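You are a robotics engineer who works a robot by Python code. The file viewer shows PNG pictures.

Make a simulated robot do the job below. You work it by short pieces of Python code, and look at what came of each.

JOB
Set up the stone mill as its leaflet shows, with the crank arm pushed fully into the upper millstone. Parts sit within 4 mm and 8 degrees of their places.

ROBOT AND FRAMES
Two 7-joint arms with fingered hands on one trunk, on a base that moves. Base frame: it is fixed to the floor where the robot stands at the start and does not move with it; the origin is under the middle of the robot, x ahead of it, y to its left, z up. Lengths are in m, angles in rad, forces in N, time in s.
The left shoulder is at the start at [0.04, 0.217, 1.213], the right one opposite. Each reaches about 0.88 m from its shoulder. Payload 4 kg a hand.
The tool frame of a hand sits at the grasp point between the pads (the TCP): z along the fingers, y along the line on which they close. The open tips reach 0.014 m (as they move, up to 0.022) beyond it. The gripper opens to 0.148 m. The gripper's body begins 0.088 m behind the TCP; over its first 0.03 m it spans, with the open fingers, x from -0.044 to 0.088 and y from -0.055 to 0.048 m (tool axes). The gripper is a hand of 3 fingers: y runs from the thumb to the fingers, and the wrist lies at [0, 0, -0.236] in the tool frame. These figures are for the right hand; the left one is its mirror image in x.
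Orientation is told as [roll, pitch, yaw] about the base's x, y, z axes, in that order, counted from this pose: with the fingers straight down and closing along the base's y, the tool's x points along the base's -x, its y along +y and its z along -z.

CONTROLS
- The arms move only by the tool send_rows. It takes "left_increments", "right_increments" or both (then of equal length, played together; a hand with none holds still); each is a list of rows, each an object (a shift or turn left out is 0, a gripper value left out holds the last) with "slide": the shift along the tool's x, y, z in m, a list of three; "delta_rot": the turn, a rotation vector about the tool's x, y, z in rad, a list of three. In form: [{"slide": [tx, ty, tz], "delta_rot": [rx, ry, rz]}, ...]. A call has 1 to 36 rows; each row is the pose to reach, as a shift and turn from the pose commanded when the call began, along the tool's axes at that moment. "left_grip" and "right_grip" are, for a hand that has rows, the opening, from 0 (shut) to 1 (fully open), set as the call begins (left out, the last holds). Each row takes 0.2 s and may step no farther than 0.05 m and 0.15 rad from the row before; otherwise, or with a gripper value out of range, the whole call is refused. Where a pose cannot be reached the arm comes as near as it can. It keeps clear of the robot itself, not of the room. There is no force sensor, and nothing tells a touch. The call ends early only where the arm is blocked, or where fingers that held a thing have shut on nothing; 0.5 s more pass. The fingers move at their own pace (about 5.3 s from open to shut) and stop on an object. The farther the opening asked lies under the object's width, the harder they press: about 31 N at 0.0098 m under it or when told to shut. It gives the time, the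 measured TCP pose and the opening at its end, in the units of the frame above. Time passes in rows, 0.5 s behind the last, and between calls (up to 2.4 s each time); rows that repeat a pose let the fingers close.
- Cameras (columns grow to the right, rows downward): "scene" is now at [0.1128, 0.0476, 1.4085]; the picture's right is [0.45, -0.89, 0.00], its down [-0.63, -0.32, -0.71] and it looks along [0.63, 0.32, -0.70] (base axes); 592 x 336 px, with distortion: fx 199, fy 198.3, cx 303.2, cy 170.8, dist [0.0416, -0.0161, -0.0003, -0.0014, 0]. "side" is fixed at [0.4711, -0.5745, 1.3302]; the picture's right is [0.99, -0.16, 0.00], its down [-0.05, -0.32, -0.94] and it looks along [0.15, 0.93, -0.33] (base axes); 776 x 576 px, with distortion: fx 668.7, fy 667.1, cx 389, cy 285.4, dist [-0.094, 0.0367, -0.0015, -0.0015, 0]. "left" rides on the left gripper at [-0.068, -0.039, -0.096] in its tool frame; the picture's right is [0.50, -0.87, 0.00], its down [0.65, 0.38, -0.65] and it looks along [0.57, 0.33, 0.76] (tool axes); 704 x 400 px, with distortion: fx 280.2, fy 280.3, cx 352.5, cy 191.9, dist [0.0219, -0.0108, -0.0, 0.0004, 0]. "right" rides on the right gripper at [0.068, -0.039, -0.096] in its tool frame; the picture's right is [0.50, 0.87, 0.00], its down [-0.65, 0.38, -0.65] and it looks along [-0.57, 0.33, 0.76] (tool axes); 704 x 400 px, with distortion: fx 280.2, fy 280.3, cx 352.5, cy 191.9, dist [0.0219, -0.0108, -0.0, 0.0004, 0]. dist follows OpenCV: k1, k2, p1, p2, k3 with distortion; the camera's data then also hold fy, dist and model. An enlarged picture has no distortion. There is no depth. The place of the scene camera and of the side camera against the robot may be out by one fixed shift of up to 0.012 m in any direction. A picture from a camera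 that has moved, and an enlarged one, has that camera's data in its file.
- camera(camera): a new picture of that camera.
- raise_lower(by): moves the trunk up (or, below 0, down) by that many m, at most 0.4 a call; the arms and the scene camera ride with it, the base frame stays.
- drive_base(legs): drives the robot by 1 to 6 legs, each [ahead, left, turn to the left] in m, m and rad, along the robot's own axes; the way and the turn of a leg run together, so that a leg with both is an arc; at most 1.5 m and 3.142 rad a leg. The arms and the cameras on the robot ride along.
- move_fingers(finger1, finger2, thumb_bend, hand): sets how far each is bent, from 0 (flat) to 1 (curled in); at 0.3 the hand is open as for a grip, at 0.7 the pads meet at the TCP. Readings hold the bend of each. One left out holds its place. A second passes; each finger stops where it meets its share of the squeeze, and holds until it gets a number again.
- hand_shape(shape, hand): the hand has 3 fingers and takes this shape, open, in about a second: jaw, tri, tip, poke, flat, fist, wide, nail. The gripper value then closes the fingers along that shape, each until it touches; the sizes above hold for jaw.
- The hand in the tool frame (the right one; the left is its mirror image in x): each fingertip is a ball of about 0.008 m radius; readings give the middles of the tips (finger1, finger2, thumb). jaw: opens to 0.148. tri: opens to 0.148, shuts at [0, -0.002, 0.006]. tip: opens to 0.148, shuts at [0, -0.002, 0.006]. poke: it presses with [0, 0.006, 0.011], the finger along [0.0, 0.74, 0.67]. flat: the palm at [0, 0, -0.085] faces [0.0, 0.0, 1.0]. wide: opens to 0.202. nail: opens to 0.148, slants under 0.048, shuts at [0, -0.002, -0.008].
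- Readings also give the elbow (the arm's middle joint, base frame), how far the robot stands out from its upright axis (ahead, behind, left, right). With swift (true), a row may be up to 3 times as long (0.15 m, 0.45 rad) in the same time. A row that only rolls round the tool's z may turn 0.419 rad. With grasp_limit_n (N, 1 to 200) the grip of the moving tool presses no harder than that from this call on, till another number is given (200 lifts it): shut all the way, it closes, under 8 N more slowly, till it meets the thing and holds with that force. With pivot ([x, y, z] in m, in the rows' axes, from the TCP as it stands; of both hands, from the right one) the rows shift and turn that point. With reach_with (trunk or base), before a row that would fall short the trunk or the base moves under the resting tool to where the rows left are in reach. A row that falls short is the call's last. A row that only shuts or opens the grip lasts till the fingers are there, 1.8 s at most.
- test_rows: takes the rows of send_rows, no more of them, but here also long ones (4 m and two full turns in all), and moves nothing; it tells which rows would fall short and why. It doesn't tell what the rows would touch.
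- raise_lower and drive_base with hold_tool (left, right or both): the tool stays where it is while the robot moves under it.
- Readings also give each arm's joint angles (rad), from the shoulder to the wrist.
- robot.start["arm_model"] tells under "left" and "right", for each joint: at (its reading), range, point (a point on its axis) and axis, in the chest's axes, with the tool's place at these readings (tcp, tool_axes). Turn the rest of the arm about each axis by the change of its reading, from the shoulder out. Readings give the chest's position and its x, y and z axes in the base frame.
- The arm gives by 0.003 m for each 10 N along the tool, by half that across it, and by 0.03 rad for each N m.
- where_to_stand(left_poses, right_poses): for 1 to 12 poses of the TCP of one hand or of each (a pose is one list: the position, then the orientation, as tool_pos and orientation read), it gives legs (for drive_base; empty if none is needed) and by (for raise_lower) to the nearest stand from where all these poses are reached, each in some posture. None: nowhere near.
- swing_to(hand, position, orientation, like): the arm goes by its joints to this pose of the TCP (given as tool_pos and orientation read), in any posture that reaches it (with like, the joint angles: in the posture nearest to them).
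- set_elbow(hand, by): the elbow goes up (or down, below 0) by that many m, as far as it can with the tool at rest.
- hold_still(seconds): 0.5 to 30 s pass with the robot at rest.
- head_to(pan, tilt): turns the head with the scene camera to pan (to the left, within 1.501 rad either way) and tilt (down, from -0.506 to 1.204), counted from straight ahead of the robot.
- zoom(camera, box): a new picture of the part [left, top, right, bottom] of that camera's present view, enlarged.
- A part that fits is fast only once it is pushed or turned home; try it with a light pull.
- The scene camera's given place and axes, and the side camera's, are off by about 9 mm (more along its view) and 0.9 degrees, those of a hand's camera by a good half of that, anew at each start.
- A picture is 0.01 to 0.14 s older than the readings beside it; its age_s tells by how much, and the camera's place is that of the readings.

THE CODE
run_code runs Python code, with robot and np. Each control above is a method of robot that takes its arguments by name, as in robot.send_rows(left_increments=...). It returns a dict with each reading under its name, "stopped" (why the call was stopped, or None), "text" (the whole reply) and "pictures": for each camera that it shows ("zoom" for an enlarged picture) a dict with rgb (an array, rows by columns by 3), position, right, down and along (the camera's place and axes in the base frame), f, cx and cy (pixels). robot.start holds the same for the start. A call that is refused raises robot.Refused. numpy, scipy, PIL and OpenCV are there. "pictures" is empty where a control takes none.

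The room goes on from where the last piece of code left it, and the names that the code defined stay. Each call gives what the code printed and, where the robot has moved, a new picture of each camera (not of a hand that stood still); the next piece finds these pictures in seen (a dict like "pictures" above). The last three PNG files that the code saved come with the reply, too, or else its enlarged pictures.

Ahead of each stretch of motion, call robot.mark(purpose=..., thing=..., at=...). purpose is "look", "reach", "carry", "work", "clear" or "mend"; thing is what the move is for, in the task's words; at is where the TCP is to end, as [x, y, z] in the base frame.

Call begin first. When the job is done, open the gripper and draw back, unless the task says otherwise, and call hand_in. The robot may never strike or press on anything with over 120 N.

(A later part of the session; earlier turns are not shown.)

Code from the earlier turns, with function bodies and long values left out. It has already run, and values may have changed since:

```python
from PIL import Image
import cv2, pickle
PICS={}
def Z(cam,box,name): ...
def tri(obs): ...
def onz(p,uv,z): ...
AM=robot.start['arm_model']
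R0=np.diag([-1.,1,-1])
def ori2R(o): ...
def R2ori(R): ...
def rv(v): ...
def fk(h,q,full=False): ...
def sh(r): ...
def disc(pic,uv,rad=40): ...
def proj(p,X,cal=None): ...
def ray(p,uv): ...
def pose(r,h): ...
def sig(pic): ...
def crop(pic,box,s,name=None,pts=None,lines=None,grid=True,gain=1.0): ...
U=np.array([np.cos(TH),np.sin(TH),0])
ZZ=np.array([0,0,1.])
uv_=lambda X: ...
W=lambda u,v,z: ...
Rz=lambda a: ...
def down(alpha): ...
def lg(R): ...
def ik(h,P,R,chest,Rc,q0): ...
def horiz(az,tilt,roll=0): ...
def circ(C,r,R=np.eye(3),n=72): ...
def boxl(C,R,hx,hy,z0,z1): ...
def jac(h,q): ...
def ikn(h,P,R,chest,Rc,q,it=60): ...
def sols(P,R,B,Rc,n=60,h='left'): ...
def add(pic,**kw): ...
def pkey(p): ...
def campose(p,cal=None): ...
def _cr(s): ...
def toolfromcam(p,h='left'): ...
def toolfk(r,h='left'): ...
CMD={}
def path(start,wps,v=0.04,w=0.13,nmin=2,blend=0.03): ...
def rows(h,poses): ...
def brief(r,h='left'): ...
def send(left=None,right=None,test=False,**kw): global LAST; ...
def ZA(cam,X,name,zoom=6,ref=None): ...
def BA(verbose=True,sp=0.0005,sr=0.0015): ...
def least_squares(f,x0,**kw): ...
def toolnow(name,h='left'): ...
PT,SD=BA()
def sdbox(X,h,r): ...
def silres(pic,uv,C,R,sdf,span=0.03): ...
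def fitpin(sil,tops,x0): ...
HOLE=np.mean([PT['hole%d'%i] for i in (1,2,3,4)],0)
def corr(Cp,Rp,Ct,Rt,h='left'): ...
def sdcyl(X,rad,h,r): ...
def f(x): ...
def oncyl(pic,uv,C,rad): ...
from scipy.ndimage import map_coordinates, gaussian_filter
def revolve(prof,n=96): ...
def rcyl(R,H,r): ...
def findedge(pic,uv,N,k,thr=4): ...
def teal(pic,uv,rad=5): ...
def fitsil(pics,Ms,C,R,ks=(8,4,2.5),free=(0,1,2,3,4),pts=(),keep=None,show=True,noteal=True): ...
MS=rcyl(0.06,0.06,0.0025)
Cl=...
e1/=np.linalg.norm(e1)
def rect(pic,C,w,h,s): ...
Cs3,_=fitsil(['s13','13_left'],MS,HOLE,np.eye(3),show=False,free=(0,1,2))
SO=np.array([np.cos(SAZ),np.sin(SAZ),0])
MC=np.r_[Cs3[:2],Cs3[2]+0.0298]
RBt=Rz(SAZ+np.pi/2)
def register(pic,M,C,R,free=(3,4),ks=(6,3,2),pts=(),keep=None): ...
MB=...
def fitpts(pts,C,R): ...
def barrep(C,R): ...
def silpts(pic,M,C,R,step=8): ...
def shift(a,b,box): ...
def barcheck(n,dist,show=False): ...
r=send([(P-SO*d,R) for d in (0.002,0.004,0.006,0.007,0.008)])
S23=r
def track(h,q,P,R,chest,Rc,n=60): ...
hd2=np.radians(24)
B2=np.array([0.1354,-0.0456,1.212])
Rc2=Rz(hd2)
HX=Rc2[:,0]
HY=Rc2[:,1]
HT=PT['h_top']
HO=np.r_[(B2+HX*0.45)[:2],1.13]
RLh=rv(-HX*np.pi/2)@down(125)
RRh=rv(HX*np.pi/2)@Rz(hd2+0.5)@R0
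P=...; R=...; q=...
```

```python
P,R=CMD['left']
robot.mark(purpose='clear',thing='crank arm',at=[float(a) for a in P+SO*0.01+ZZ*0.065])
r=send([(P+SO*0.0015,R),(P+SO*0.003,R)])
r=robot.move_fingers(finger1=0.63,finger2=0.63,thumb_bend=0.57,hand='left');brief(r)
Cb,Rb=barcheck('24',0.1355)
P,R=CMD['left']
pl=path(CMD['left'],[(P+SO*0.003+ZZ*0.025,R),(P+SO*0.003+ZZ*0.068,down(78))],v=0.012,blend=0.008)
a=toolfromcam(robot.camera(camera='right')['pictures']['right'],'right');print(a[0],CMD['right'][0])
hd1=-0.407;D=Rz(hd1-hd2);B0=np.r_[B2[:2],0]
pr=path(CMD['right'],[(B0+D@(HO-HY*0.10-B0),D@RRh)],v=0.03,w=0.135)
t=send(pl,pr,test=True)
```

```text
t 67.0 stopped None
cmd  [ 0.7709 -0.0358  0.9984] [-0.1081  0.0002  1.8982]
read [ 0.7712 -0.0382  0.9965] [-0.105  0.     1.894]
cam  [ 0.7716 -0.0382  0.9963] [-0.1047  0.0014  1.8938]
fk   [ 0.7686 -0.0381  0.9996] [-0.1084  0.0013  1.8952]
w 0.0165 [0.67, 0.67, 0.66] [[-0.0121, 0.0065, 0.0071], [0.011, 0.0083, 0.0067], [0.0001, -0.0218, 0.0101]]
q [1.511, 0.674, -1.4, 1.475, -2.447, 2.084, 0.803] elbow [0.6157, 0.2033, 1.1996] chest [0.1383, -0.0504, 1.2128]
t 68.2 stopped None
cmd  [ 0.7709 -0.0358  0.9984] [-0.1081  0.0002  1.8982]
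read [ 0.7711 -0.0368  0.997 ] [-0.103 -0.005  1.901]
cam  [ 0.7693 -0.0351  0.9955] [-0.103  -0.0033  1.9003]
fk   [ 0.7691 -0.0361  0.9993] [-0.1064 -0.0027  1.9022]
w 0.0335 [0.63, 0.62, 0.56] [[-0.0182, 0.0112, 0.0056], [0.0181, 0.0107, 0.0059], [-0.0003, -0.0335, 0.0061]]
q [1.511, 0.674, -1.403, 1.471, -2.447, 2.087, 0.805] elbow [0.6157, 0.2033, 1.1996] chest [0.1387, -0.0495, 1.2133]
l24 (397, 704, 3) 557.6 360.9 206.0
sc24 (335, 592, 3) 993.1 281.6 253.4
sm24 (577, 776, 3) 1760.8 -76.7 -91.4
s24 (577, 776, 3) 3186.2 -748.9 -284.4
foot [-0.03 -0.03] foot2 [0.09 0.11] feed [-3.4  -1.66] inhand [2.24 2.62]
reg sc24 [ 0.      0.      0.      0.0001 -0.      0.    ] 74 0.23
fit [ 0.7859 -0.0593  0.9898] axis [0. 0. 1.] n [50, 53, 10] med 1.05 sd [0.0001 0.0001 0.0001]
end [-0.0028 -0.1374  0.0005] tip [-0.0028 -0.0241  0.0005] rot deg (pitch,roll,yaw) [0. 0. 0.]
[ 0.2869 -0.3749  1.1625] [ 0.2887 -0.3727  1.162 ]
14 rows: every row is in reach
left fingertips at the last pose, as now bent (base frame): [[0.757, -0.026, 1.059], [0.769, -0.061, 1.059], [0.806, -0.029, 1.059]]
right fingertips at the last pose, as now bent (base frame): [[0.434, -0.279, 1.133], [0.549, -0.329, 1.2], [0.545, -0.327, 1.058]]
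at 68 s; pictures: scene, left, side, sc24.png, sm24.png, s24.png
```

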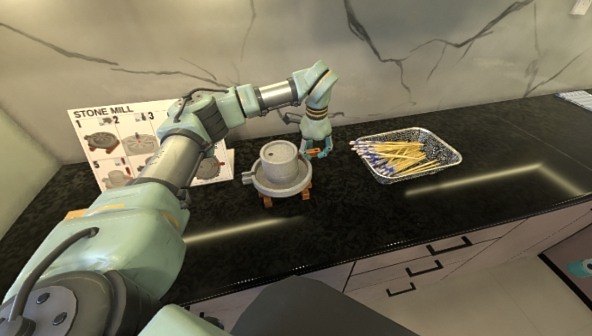

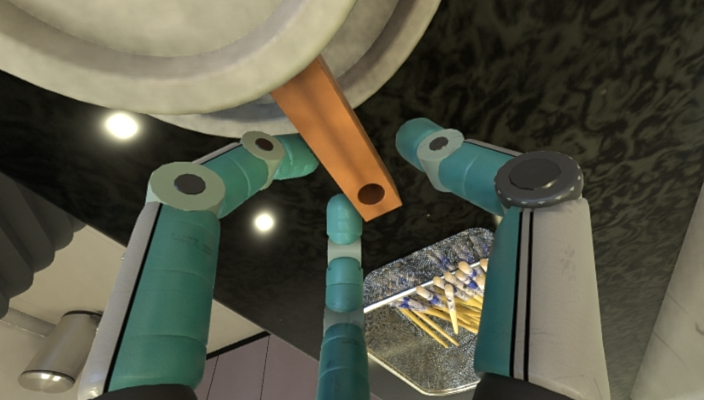

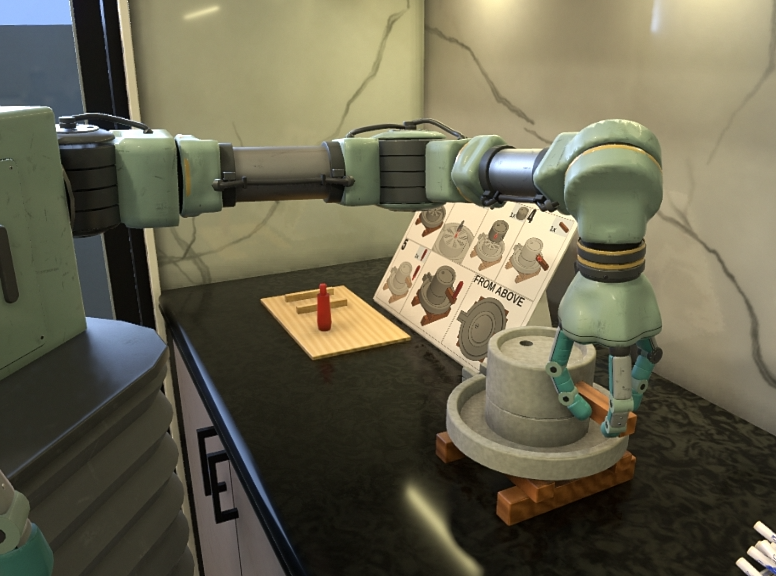

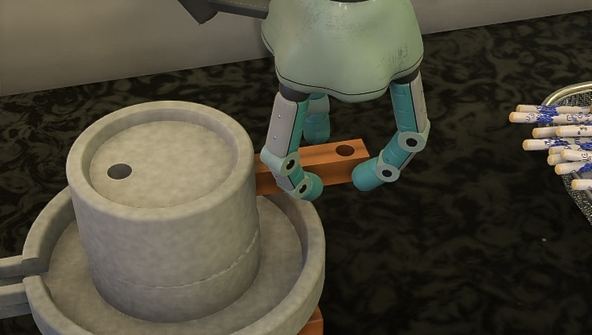

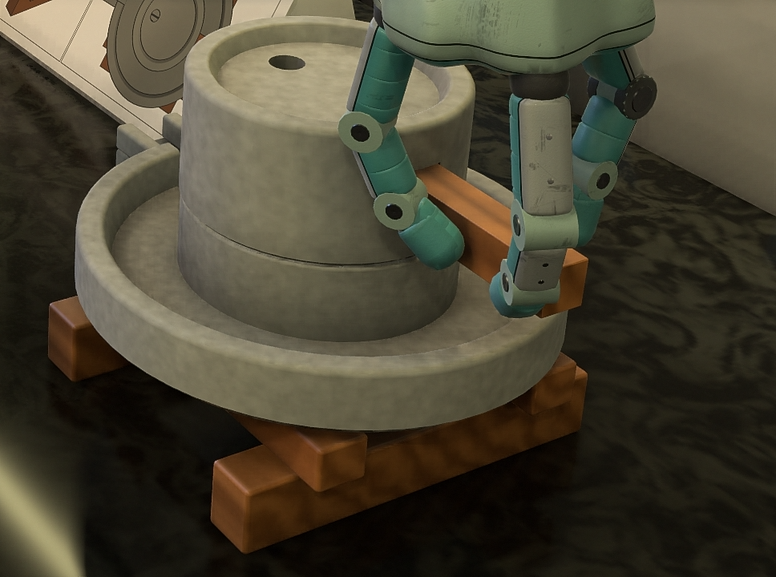

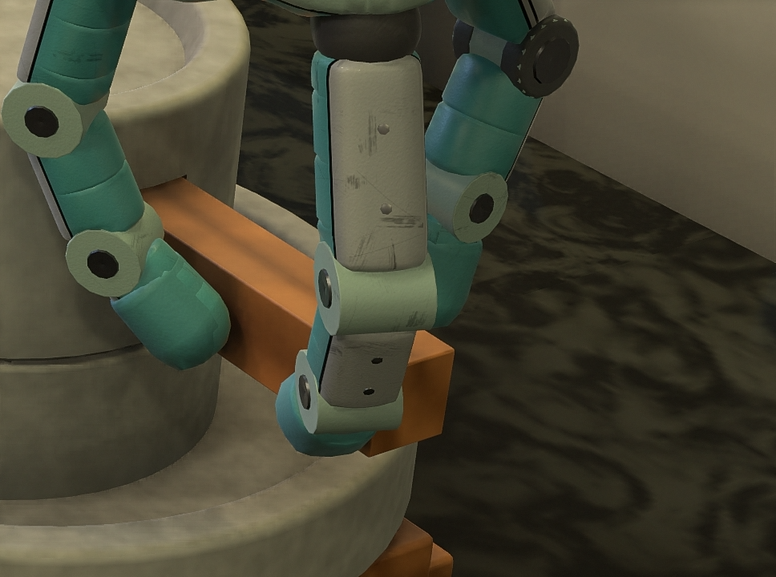

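```python
r=send(pl,pr,left_grip=0.22,right_grip=0.33);S25=r;brief(r,'right')
Z('side',[420,320,700,530],'sm25');Z('side',[545,345,700,460],'s25');ZA('scene',MC+SO*0.05,'sc25',5);ZA('left',MC+SO*0.1,'l25',2)
```

```text
t 72.2 stopped None
cmd  [ 0.7719 -0.0386  1.0664] [0.    0.    1.885]
read [ 0.7734 -0.039   1.0655] [ 0.004 -0.005  1.889]
cam  [ 0.7728 -0.0382  1.0662] [ 0.0046 -0.0059  1.8873]
fk   [ 0.7704 -0.0391  1.0685] [ 0.0012 -0.0052  1.8888]
w 0.0313 [0.61, 0.61, 0.62] [[-0.0214, 0.0113, 0.0061], [0.0206, 0.0118, 0.006], [-0.0003, -0.024, 0.0058]]
q [1.67, 0.635, -1.442, 1.307, -2.33, 2.22, 0.616] elbow [0.6131, 0.1894, 1.2462] chest [0.1389, -0.05, 1.2125]
t 72.2 stopped None
cmd  [ 0.5091 -0.3156  1.13  ] [ 1.5708 -0.5    -0.407 ]
read [ 0.5076 -0.3162  1.1291] [ 1.57  -0.499 -0.412]
cam  [ 0.5086 -0.318   1.1287] [ 1.5698 -0.4975 -0.4119]
fk   [ 0.505  -0.3167  1.1328] [ 1.5712 -0.5009 -0.4124]
w 0.0489 [0.57, 0.57, 0.57] [[0.0275, 0.0158, 0.0055], [-0.0284, 0.0162, 0.007], [-0.0001, -0.0325, 0.0065]]
q [0.979, 1.002, -1.014, 1.902, -0.658, 0.911, 1.023] elbow [0.1427, -0.6094, 1.1027] chest [0.1389, -0.05, 1.2125]
sm25 (577, 776, 3) 1760.8 -76.7 -91.4
s25 (577, 776, 3) 3186.2 -748.9 -284.4
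sc25 (335, 592, 3) 991.9 341.1 248.4
l25 (397, 704, 3) 560.5 363.0 380.5
at 72 s; pictures: scene, right, left, side, s25.png, sc25.png, l25.png
```

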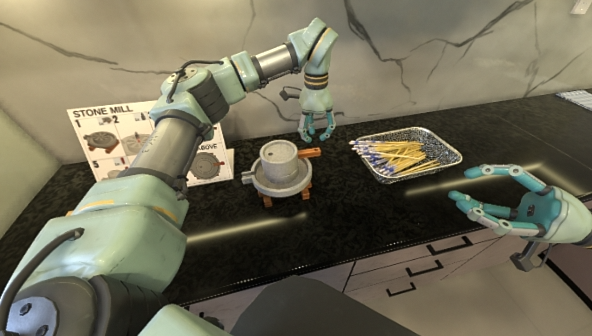

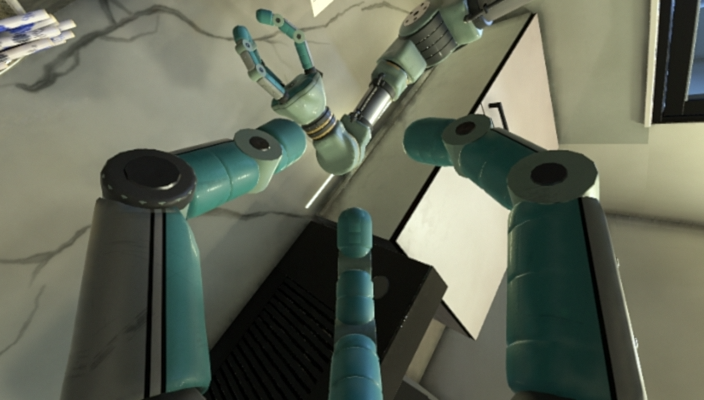

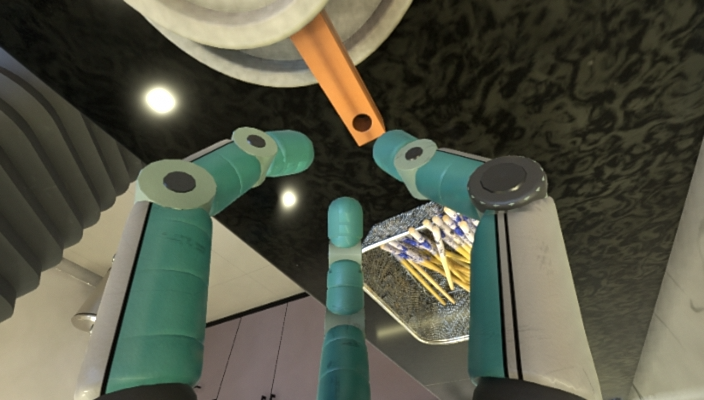

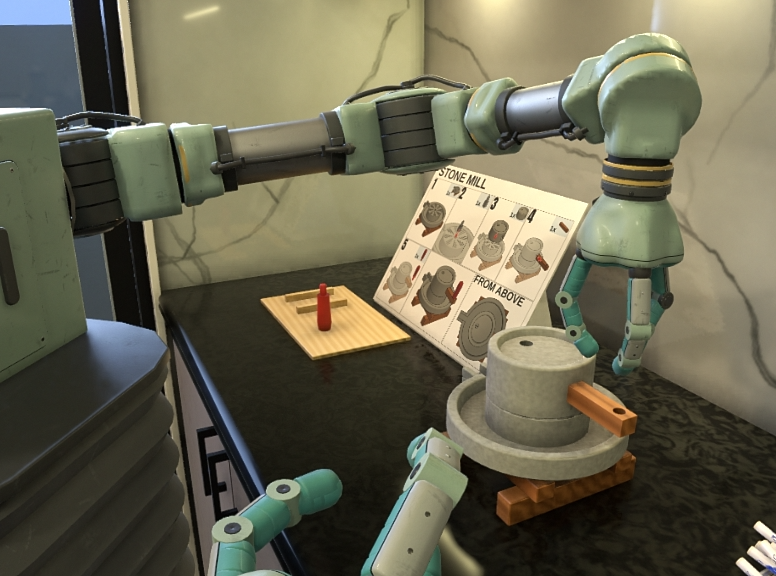

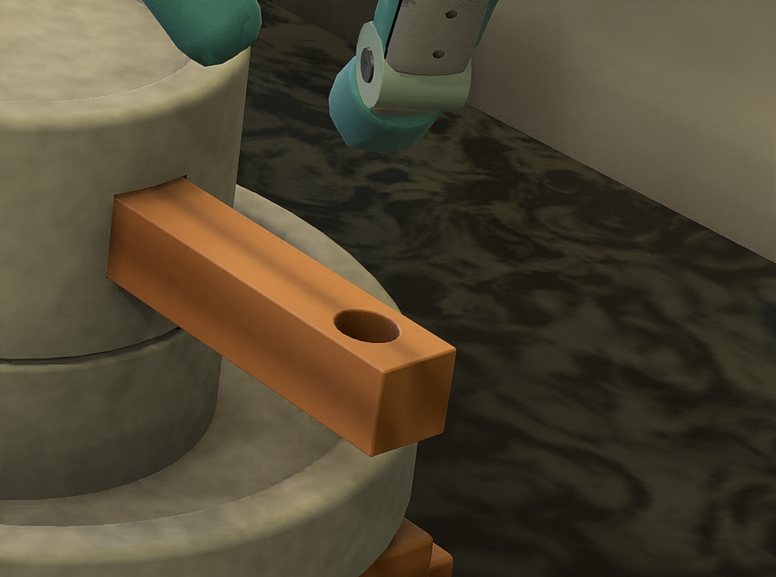

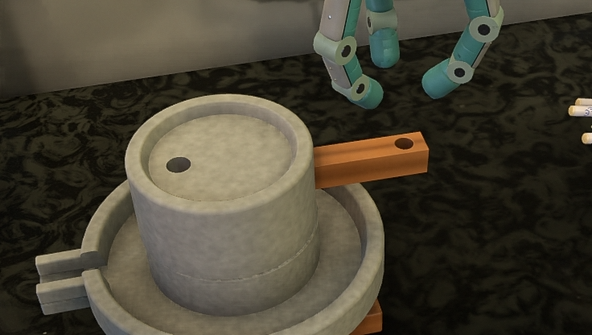

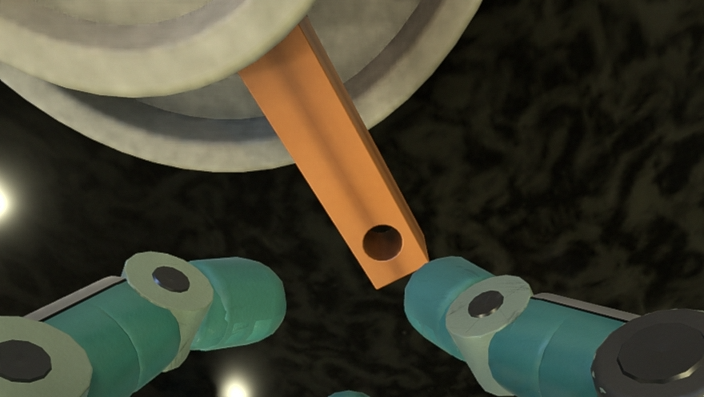

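```python
PICS['25_right']=dict(seen['right'],cam='right')
o,d=ray('25_right',(316,217));X=o+d*(1.10-o@U)/(d@U);print('hood back',uv_(X),'front',uv_(onz('25_right',(435,268),X[2])),'cab front',uv_(onz('25_right',(535,12),X[2])))
print('sock',[oncyl('s25',uv,Cs3,0.06) for uv in [(115,195),(187,175),(107,278)]])
top=lambda p,m,X,uv:X[:,2]>0.004
C18,_=fitsil(['sm18'],MS,Cs3,np.eye(3),free=(0,1),keep=top,show=False)
C25,_=fitsil(['sm25'],MS,Cs3,np.eye(3),free=(0,1),keep=top,show=False)
print('stone shift',RBt.T@(C25-C18),'vs pin axis',RBt.T@(Cs3+C25-C18-HOLE),RBt.T@(Cs3+C25-C18-Cl))
f18=disc('sm18',(290,64),25);f25=disc('sm25',(287,62),25);print('feed shift',RBt.T@(onz('sm25',f25[:2],1.0112)-onz('sm18',f18[:2],1.0112)))
Cs4=Cs3+C25-C18
register('sc25',MS,Cs4,np.eye(3),keep=lambda X:X[:,2]>0.004)
pts=[('s25',(.01,0,.01),(455.5,349.5)),('s25',(-.01,0,.01),(385,374)),('s25',(-.01,0,-.01),(372,457)),('s25',(.01,0,-.01),(442.5,432)),('s25',(0,.0142,.01),(367.5,325.5)),('l25',(0,.0142,.01),(382.5,243)),('l25',(-.01,0,.01),(376,290)),('sc25',(0,.0142,.01),(404,143.5)),('sc25',(.01,0,.01),(421,131.5)),('sc25',(-.01,0,-.01),(427,171))]
Cb,Rb=fitpts(pts,MC+SO*0.136,RBt);barrep(Cb,Rb)
Cb,Rb=fitsil(['s25','l25','sc25'],MB,Cb,Rb,ks=(8,5,3),free=range(6),pts=pts,keep=lambda p,m,X,uv:X[:,1]<0.062,show=False);barrep(Cb,Rb)
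CH=Cb+Rb@np.array([0,.0142,.01]);print(CH,tri([('s25',(367.5,325.5)),('l25',(382.5,243)),('sc25',(404,143.5))]),'end from stone axis',np.linalg.norm((Cb-Cs4)[:2]))
```

```text
hood back [ 1.1    -0.2971  1.5915] front [ 0.6171 -0.3153  1.5915] cab front [0.7582 0.7943 1.5915]
sock [(-83.4, 0.0413), (-64.1, 0.0416), (-83.4, 0.0208)]
fit [0.7463 0.0712 0.9595] axis [0. 0. 1.] n [52] med 0.23 sd [0.0001 0.0002]
fit [0.7458 0.0731 0.9595] axis [0. 0. 1.] n [55] med 0.23 sd [0.0001 0.0002]
stone shift [0.0001 0.0019 0.    ] vs pin axis [ 0.0005  0.0024 -0.    ] [-0.0001  0.0018  0.04  ]
feed shift [-0.0003  0.0022  0.    ]
reg sc25 [ 0.      0.      0.     -0.0004 -0.003   0.    ] 72 0.23
[ 0.8 -2.1 -1.3 -0.4 -1.6  1.8 -0.2 -0.3 -1.2  0.4  2.1  0.4  3.3 -0.9  2.4 -0.4  1.  -0.5  1.7  1.1]
end [-0.0012 -0.1363 -0.0013] tip [-0.0031 -0.0231  0.0031] rot deg (pitch,roll,yaw) [ 2.224  -0.8164  0.9134]
fit [ 0.7865 -0.0587  0.9888] axis [ 0.0184 -0.0163  0.9997] n [81, 61, 24] med 0.5 sd [0.0001 0.0001 0.0001 0.0038 0.0049 0.0025]
end [-0.0021 -0.1369 -0.0005] tip [-0.0016 -0.0237  0.0019] rot deg (pitch,roll,yaw) [ 1.2085  0.7245 -0.2589]
[ 0.7824 -0.0453  0.9991] (array([ 0.7824, -0.0441,  0.9985]), [0.7, 0.7, 0.8]) end from stone axis 0.13886816223434295
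at 72 s; pictures: none, as the robot has not moved
```

```python
robot.mark(purpose='reach',thing='red crank handle',at=[float(HT[0]),float(HT[1]),0.947])
r=robot.drive_base(legs=[[0,0,float(hd2-hd1)]]);S26=r;print(r['text'])
for h in ['left','right']:
    PICS['26_'+h]=dict(robot.camera(camera=h)['pictures'][h],cam=h);a=toolfromcam('26_'+h,h);b=pose(r,h);CMD[h]=((a[0]+b[0])/2,rv(lg(b[1]@a[1].T)/2)@a[1])
pl=path(CMD['left'],[(HT+ZZ*0.06,down(125)),(HT+ZZ*0.028,down(125))],v=0.025,blend=0.02)
t=send(pl,test=True)
if 'every row' in t['text'] and not r['stopped']:
    r=send(pl);S27=r
    ZA('left',HT,'l27',3);Z('side',[260,240,389,336],'s27');print(proj('l27',HT))
```

```text
time: 74.9
left_tool_pos: [0.567, 0.4233, 1.0637]
left_orientation: [0.004, -0.004, 2.702]
left_width: 0.0313
left_shape: jaw
left_bend: [0.61, 0.61, 0.62]
left_fingertips: [[-0.0214, 0.0113, 0.0061], [0.0206, 0.0118, 0.006], [-0.0003, -0.024, 0.0058]]
left_joint angles: [1.67, 0.635, -1.442, 1.307, -2.33, 2.22, 0.616]
left_elbow: [0.2925, 0.4635, 1.2455]
right_tool_pos: [0.586, 0.0385, 1.128]
right_orientation: [1.568, -0.499, 0.401]
right_width: 0.0489
right_shape: jaw
right_bend: [0.57, 0.57, 0.57]
right_fingertips: [[0.0275, 0.0158, 0.0055], [-0.0284, 0.0162, 0.007], [-0.0001, -0.0325, 0.0065]]
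right_joint angles: [0.977, 1.002, -1.016, 1.904, -0.658, 0.909, 1.023]
right_elbow: [0.5466, -0.4259, 1.1056]
trunk travel left (down, up): [-0.383, 0.123]
robot x, y, heading: [0.1349, -0.046, 0.404]
stands out: [0.641, 0.276, 0.48, 0.589]
chest position: [0.1388, -0.046, 1.2127]
chest axes: [[0.9186, 0.3951, -0.0046], [-0.3951, 0.9186, 0.0007], [0.0045, 0.0012, 1.0]]
head pan, tilt: [0.471, 0.778]
8 rows: every row is in reach
left fingertips at the last pose, as now bent (base frame): [[0.506, 0.518, 0.974], [0.544, 0.5, 0.974], [0.54, 0.541, 0.974]]
t 77.2 stopped None
cmd  [0.5303 0.5194 0.9796] [0.     0.     2.7053]
read [0.5303 0.5188 0.9803] [ 0.004 -0.004  2.702]
cam  [0.5299 0.5201 0.9794] [ 0.0037 -0.0067  2.7012]
fk   [0.5286 0.5173 0.9831] [-0.0004 -0.0036  2.6998]
w 0.0313 [0.61, 0.61, 0.62] [[-0.0214, 0.0113, 0.0061], [0.0206, 0.0118, 0.006], [-0.0003, -0.024, 0.0058]]
q [1.518, 0.78, -1.443, 1.215, -2.309, 2.016, 0.483] elbow [0.2464, 0.4946, 1.2016] chest [0.1381, -0.045, 1.2113]
l27 (397, 704, 3) 838.2 377.3 318.6
s27 (577, 776, 3) 3997.2 774.8 272.5
[354.9363 200.6708]
at 77 s; pictures: scene, right, left, side, l27.png, s27.png
```

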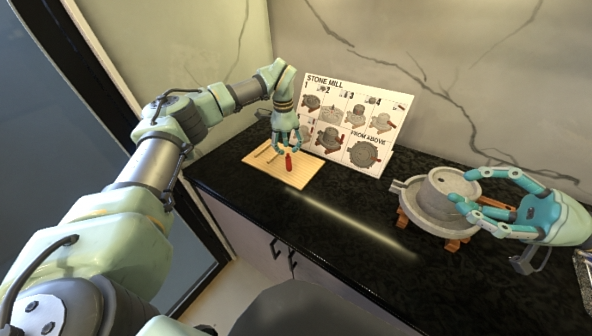

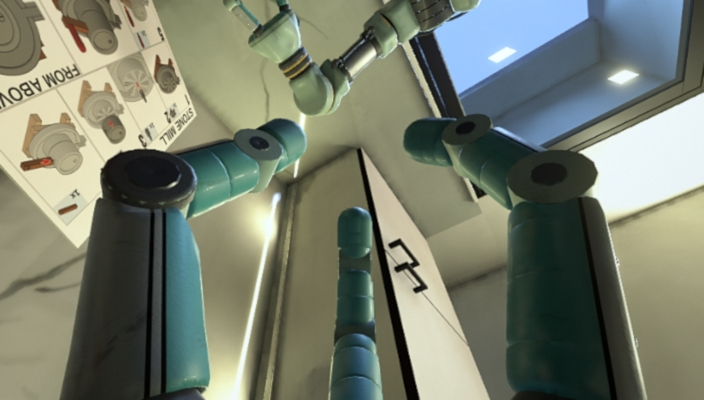

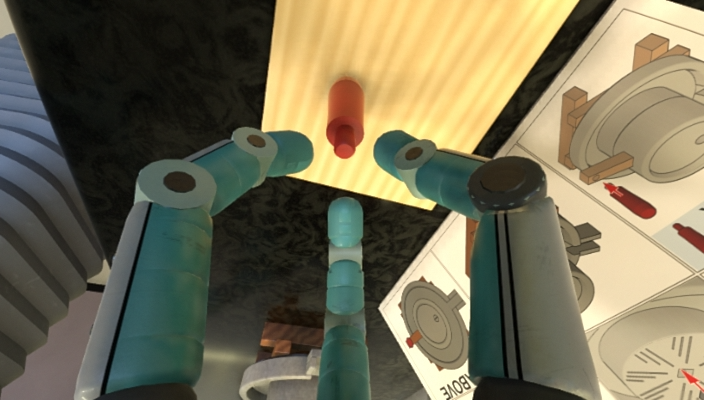

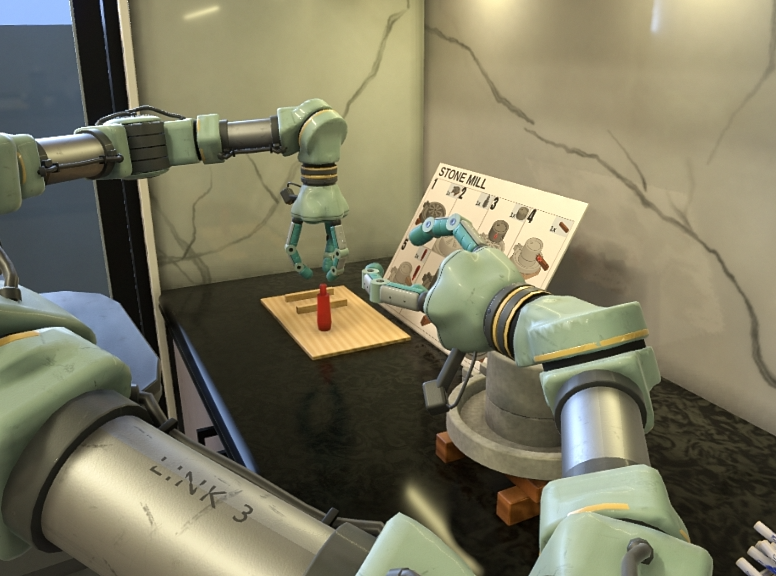

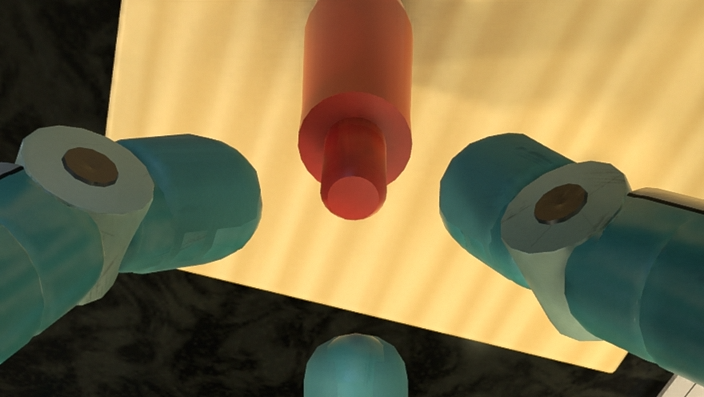

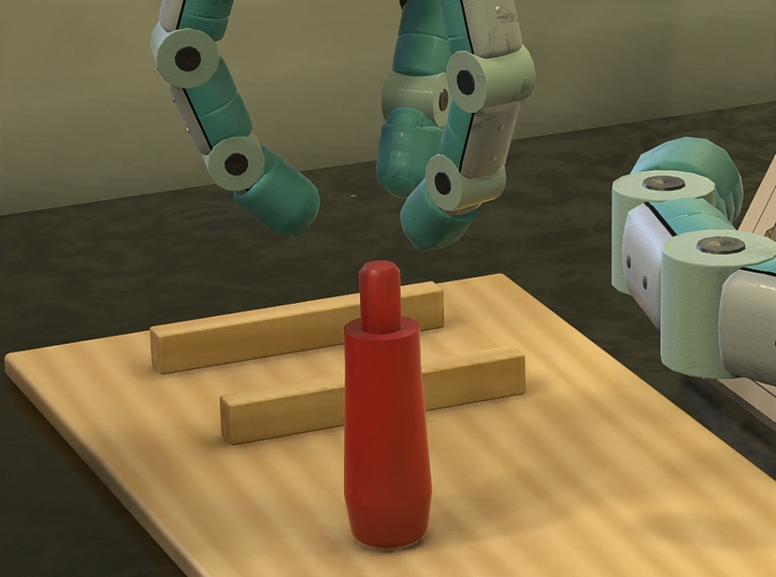

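```python
r=send(path(CMD['left'],[(np.r_[HT[:2],0.9305],down(125))],v=0.015))
r=send([CMD['left']],left_grip=0.0,grasp_limit_n=18);S28=r
ZA('left',HT-ZZ*0.025,'l28',2.5);Z('side',[260,240,389,336],'s28')
```

```text
t 78.5 stopped None
cmd  [0.5303 0.5194 0.9305] [0.     0.     2.7053]
read [0.5305 0.52   0.9308] [ 0.004 -0.004  2.702]
cam  [0.5291 0.5202 0.9316] [ 0.0044 -0.0039  2.7001]
fk   [0.5275 0.5171 0.9333] [ 0.0025 -0.0053  2.7033]
w 0.0313 [0.61, 0.61, 0.62] [[-0.0214, 0.0113, 0.0061], [0.0206, 0.0118, 0.006], [-0.0003, -0.024, 0.0058]]
q [1.415, 0.775, -1.419, 1.206, -2.307, 1.916, 0.531] elbow [0.2474, 0.4911, 1.1757] chest [0.1381, -0.0449, 1.2113]
t 80.0 stopped None
cmd  [0.5303 0.5194 0.9305] [0.     0.     2.7053]
read [0.5304 0.5198 0.9308] [ 0.004 -0.004  2.702]
cam  [0.5289 0.5199 0.9317] [ 0.0042 -0.0041  2.7   ]
fk   [0.5276 0.5165 0.9334] [ 0.0024 -0.0051  2.7013]
w 0.0167 [0.65, 0.66, 0.66] [[-0.0151, 0.0079, 0.005], [0.0137, 0.0074, 0.0057], [0.0009, -0.0151, 0.0058]]
q [1.415, 0.775, -1.419, 1.208, -2.307, 1.916, 0.531] elbow [0.2474, 0.4911, 1.1757] chest [0.1381, -0.045, 1.2113]
l28 (397, 704, 3) 696.2 369.3 230.2
s28 (577, 776, 3) 3997.2 774.8 272.5
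at 80 s; pictures: scene, left, side, l28.png, s28.png
```

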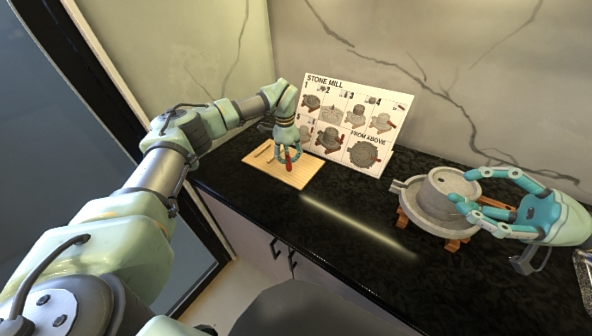

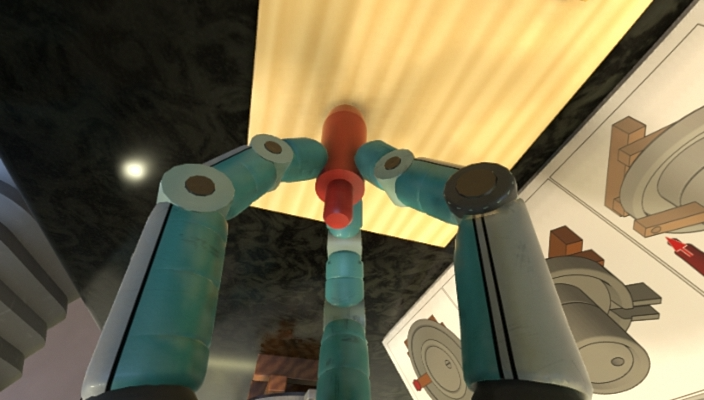

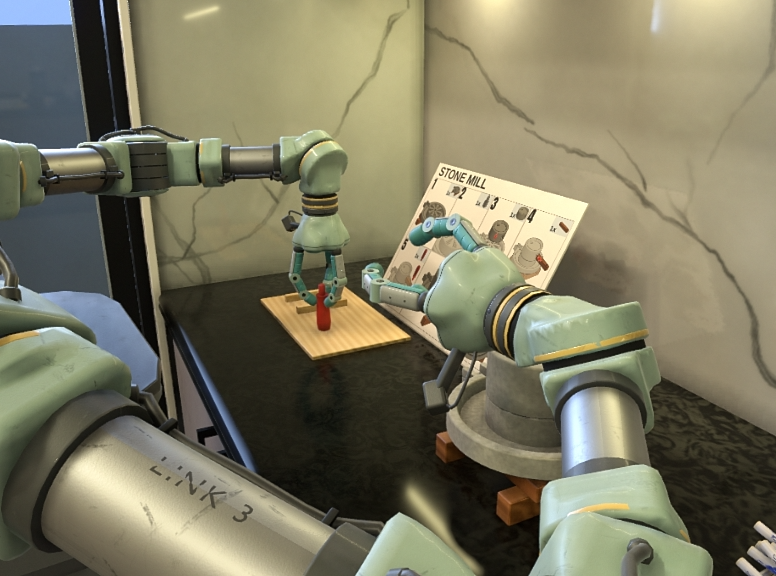

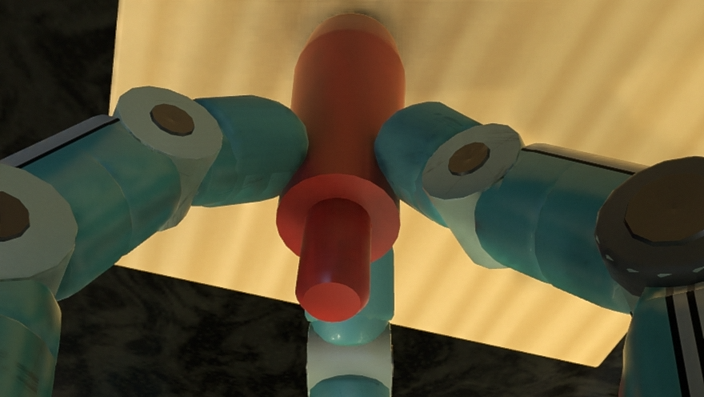

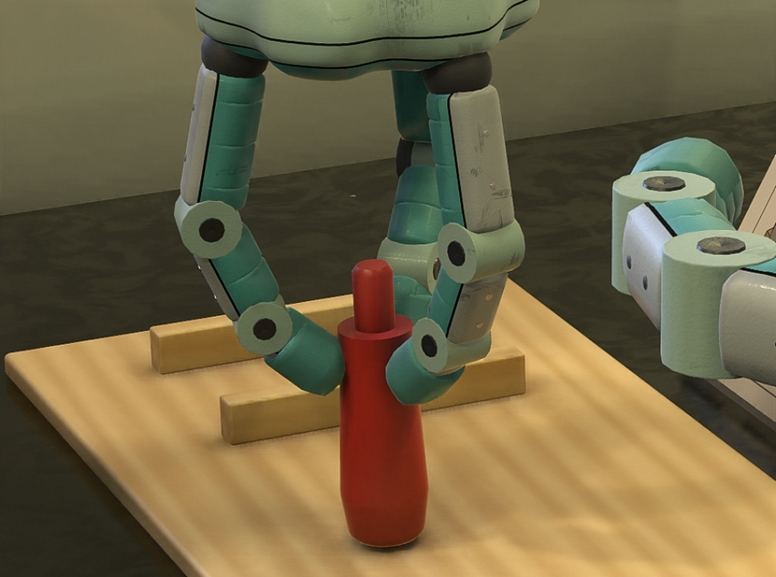

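```python
PR,RR=CMD['right'];zr=RR[:,2]
RLh=rv(np.cross(-ZZ,-zr)/np.linalg.norm(np.cross(-ZZ,-zr))*np.arccos(ZZ@zr))@down(125);print(RLh[:,2],zr)
P,R=CMD['left']
pl=path(CMD['left'],[(P+ZZ*0.05,R),(PR+zr*0.15,RLh),(PR+zr*0.10,RLh)],v=0.03,w=0.11,blend=0.025)
t=send(pl,test=True)
if 'every row' in t['text']:
    robot.mark(purpose='carry',thing='red crank handle to the right hand, to turn it peg-down',at=[float(a) for a in PR+zr*0.05])
    r=send(pl);S29=r
    Xm=PR+zr*0.05
    ZA('left',CMD['left'][0],'l29',2);ZA('right',PR+zr*0.03,'r29',2);ZA('scene',Xm,'sc29',4);ZA('side',Xm,'s29',4)
```

```text
[ 0.3894 -0.921   0.0022] [-0.3894  0.921  -0.0022]
20 rows: every row is in reach
left fingertips at the last pose, as now bent (base frame): [[0.535, 0.121, 1.123], [0.553, 0.127, 1.144], [0.56, 0.13, 1.119]]
t 85.2 stopped None
cmd  [0.5479 0.1314 1.1285] [ 1.5741  0.8364 -2.7391]
read [0.5488 0.1322 1.1284] [ 1.574  0.836 -2.739]
cam  [0.5488 0.1345 1.1293] [ 1.5769  0.8361 -2.7377]
fk   [0.5466 0.1295 1.1309] [ 1.5737  0.8384 -2.7398]
w 0.0168 [0.65, 0.66, 0.66] [[-0.0151, 0.0079, 0.005], [0.0137, 0.0074, 0.0057], [0.0009, -0.0151, 0.0058]]
q [0.691, 0.52, -0.497, 1.946, -1.484, 1.136, 1.227] elbow [0.226, 0.4112, 0.9793] chest [0.1386, -0.0456, 1.2114]
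l29 (397, 704, 3) 557.6 378.5 223.7
r29 (397, 704, 3) 558.3 349.2 293.0
sc29 (335, 592, 3) 793.7 -216.8 118.6
s29 (577, 776, 3) 2664.7 419.6 402.4
at 85 s; pictures: scene, left, side, r29.png, sc29.png, s29.png
```

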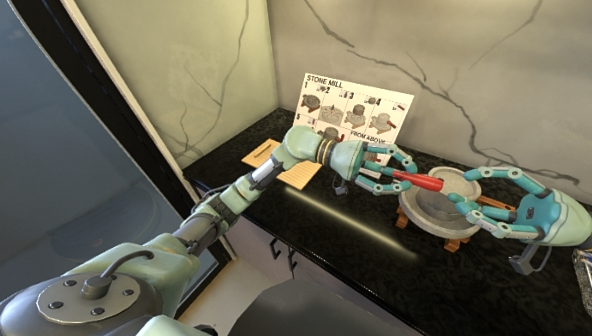

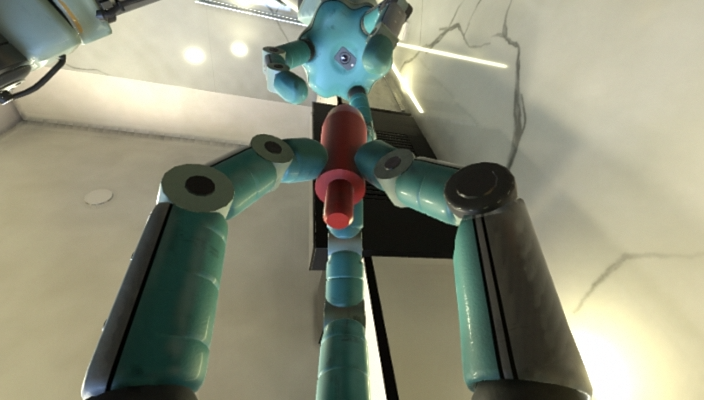

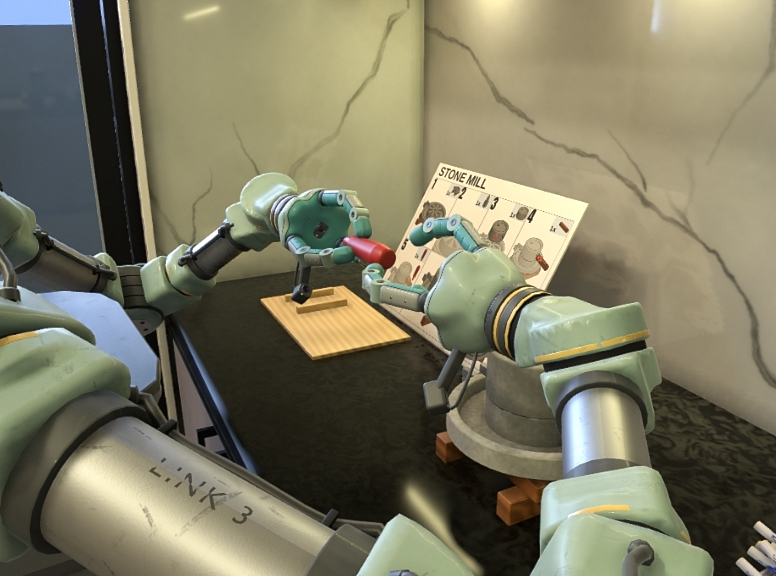

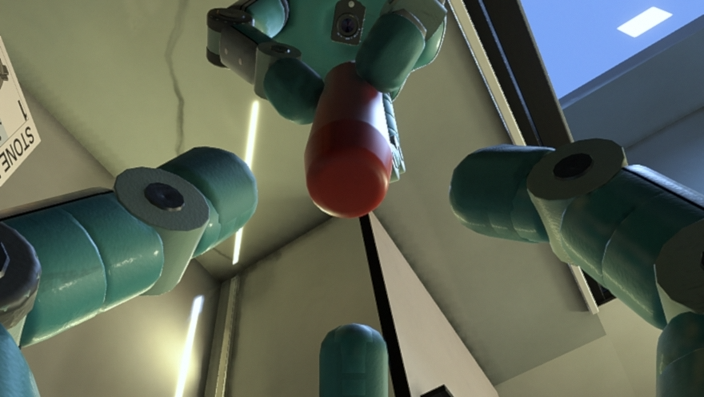

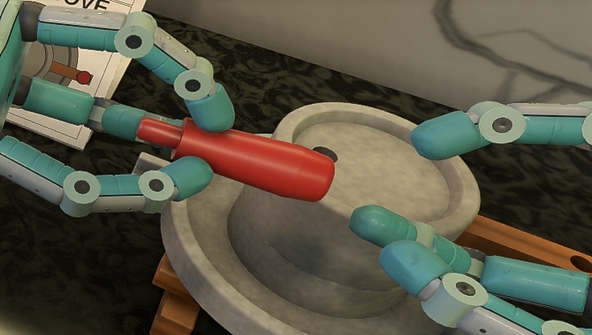

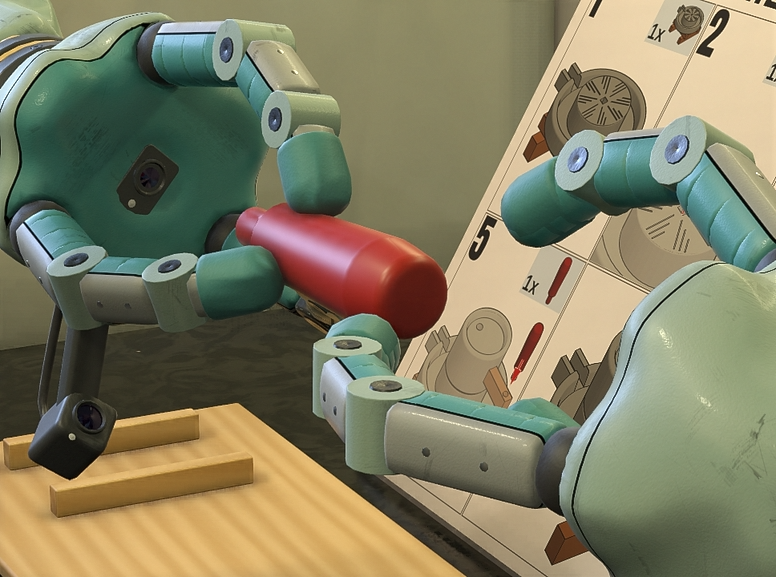

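```python
MP=revolve([(0.0045,0),(0.006,0.0018),(0.006,0.0195)],48);MH=revolve([(0.011,0.0195),(0.0128,0.070),(0.0112,0.0825),(0.0105,0.084),(0.009,0.085)],48)
def red(pic,uv):
    p=PICS[pic]
    if '_r' not in p:
        a=p['rgb'].astype(float);p['_r']=cv2.dilate(((a[...,0]>1.9*a[...,1])&(a[...,0]>25)).astype(np.uint8),np.ones((15,15)))
    return map_coordinates(p['_r'],[uv[:,1],uv[:,0]],order=0,mode='nearest')>0
hk=lambda p,m,X,uv:red(p,uv)&((X[:,2]<0.012) if m==0 else (X[:,2]>0))
Ch,Rh=fitsil(['s_h','l27'],[MP,MH],HT,np.diag([1.,-1,-1]),ks=(5,3),keep=hk,show=False);print(Ch-HT)
PL,RL=toolfromcam('l29')
Ch,Rh=fitsil(['l29','s29','r29','sc29'],[MP,MH],PL-RL[:,2]*0.0205,RL,ks=(14,9,6,5),keep=hk)
PRm,RRm=toolfromcam('r29','right')
for z in (0,0.066,0.085): print(z,'in right',RRm.T@(Ch+Rh[:,2]*z-PRm),'in left',RL.T@(Ch+Rh[:,2]*z-PL))
```

```text
fit [0.5298 0.5198 0.9512] axis [ 0.0073 -0.0205 -0.9998] n [14, 64, 18, 31] med 0.72 sd [0.0001 0.0001 0.0001 0.0049 0.0021]
[-0.0005  0.0004 -0.0004]
fit [0.5379 0.1544 1.1286] axis [ 0.4097 -0.9122  0.0028] n [7, 17, 2, 42, 0, 15, 2, 13] med 1.04 sd [0.0002 0.0002 0.0002 0.0029 0.0035]
0 in right [0.0013 0.0001 0.1248] in left [-0.002   0.0013 -0.0226]
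0.066 in right [ 0.     -0.0005  0.0588] in left [-0.0011  0.0001  0.0434]
0.085 in right [-0.0004 -0.0007  0.0398] in left [-0.0008 -0.0003  0.0624]
at 85 s; pictures: fit_s29.png, fit_r29.png, fit_sc29.png
```

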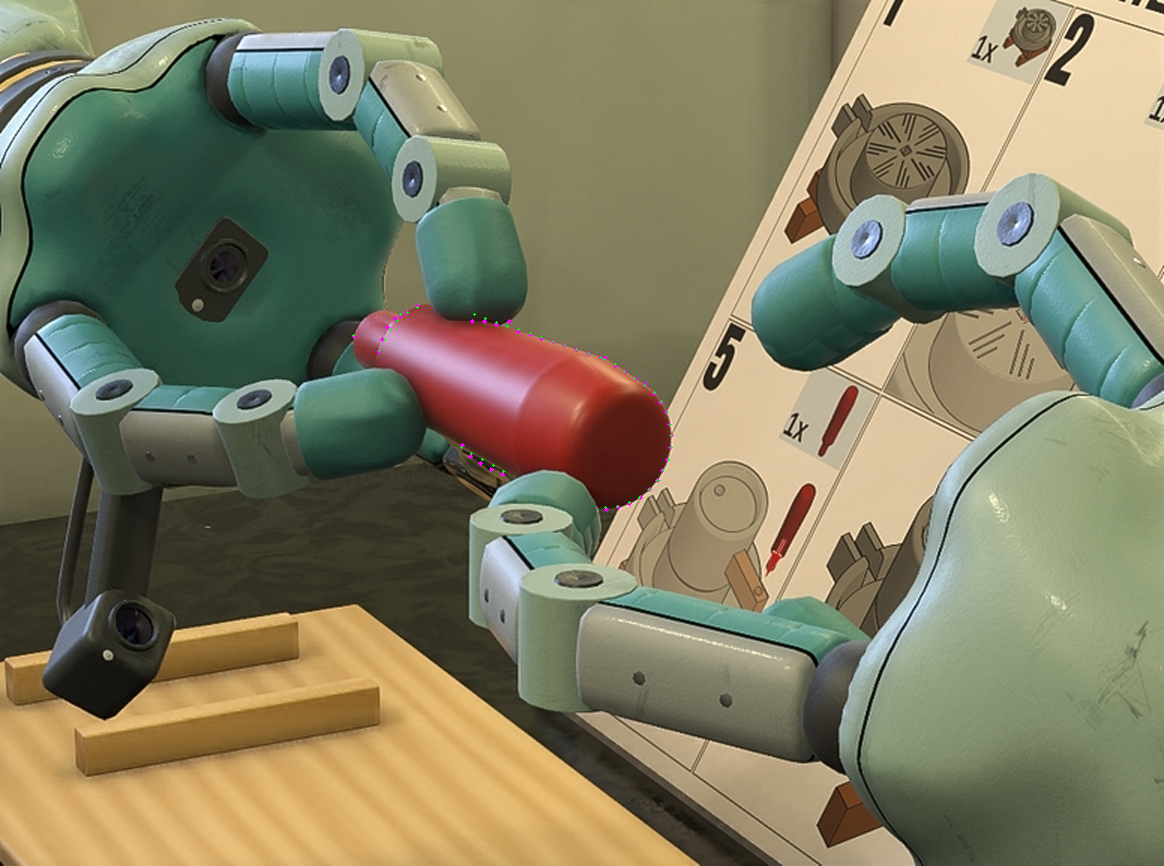

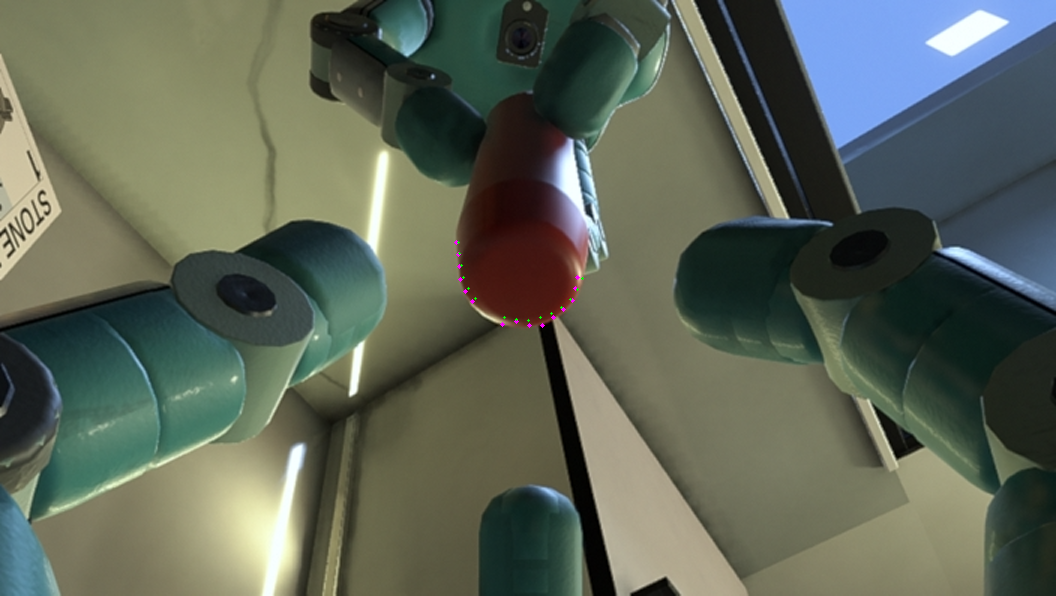

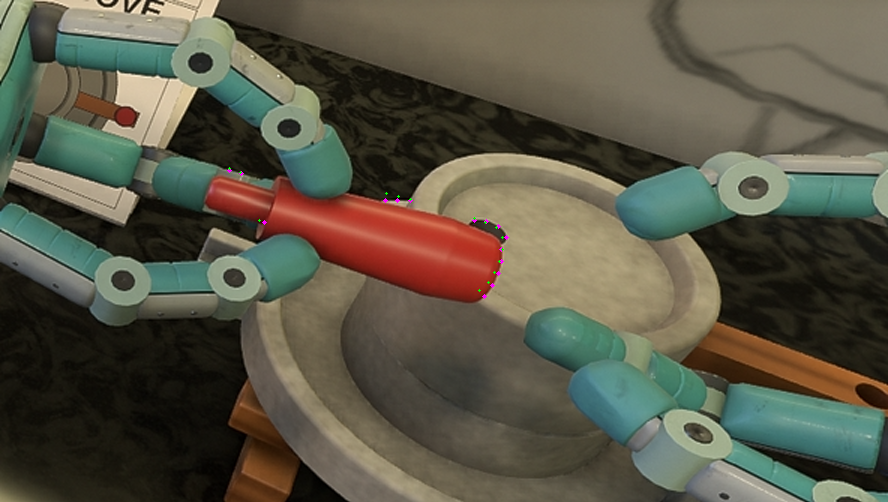

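```python
P,R=CMD['left'];pl=path(CMD['left'],[(P-RRm[:,2]*0.0545,R)],v=0.015)
t=send(pl,test=True)
if 'every row' in t['text']:
    r=send(pl);S30=r
    ZA('right',PR+zr*0.01,'r30',2);ZA('side',PR+zr*0.02,'s30',4);ZA('left',CMD['left'][0],'l30',2)
    PL,RL=toolfromcam('l30')
    Ch,Rh=fitsil(['l30','s30','r30'],[MP,MH],Ch-RRm[:,2]*0.0545,Rh,ks=(12,9,6,5),keep=hk,show=False)
    PRm,RRm=toolfromcam('r30','right');e=RRm.T@(Ch+Rh[:,2]*0.063-PRm);print('grip point in right',e)
    if not r['stopped'] and np.linalg.norm(e-[0,0,0.006])<0.0035:
        robot.mark(purpose='reach',thing='thick end of the red crank handle',at=[float(a) for a in PR])
        r=send(right=[CMD['right']],right_grip=0.0,grasp_limit_n=20);S31=r
    ZA('right',PR+zr*0.01,'r31',2);ZA('side',PR+zr*0.02,'s31',4);ZA('scene',PR+zr*0.02,'sc31',4)
```

```text
6 rows: every row is in reach
left fingertips at the last pose, as now bent (base frame): [[0.556, 0.071, 1.123], [0.574, 0.077, 1.145], [0.581, 0.08, 1.119]]
t 86.9 stopped None
cmd  [0.5691 0.0812 1.1286] [ 1.5741  0.8364 -2.7391]
read [0.5684 0.0807 1.1281] [ 1.575  0.836 -2.738]
cam  [0.5686 0.0829 1.1282] [ 1.5742  0.8386 -2.7382]
fk   [0.5668 0.0785 1.1301] [ 1.5725  0.8388 -2.7398]
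w 0.0168 [0.65, 0.66, 0.66] [[-0.0151, 0.0079, 0.005], [0.0137, 0.0074, 0.0057], [0.0009, -0.0151, 0.0058]]
q [0.731, 0.421, -0.592, 1.95, -1.597, 1.049, 1.337] elbow [0.2591, 0.3863, 0.9748] chest [0.1388, -0.0458, 1.2114]
r30 (397, 704, 3) 557.8 349.2 247.6
s30 (577, 776, 3) 2662.4 355.5 374.2
l30 (397, 704, 3) 557.6 370.8 217.8
fit [0.5578 0.1028 1.1283] axis [ 0.4113 -0.9115  0.0008] n [7, 10, 3, 50, 0, 12] med 0.57 sd [0.0001 0.0002 0.0002 0.0028 0.0025]
grip point in right [ 0.0018 -0.0002  0.0067]
t 88.6 stopped None
cmd  [0.5868 0.0393 1.1287] [ 1.5683 -0.4978  0.4012]
read [0.5859 0.0397 1.1292] [ 1.57  -0.496  0.402]
cam  [0.5874 0.0401 1.1294] [ 1.5687 -0.4959  0.4013]
fk   [0.5837 0.0375 1.1304] [ 1.5719 -0.4967  0.4004]
w 0.0219 [0.66, 0.66, 0.63] [[0.0145, 0.008, 0.0054], [-0.0141, 0.0085, 0.0052], [-0.0002, -0.0181, 0.0048]]
q [0.977, 1.0, -1.016, 1.902, -0.658, 0.909, 1.025] elbow [0.5472, -0.4254, 1.1041] chest [0.1388, -0.0458, 1.2114]
r31 (397, 704, 3) 557.8 349.2 245.5
s31 (577, 776, 3) 2662.4 355.5 374.2
sc31 (335, 592, 3) 795.3 -292.2 94.9
at 89 s; pictures: scene, right, left, side, r31.png, s31.png, sc31.png
```

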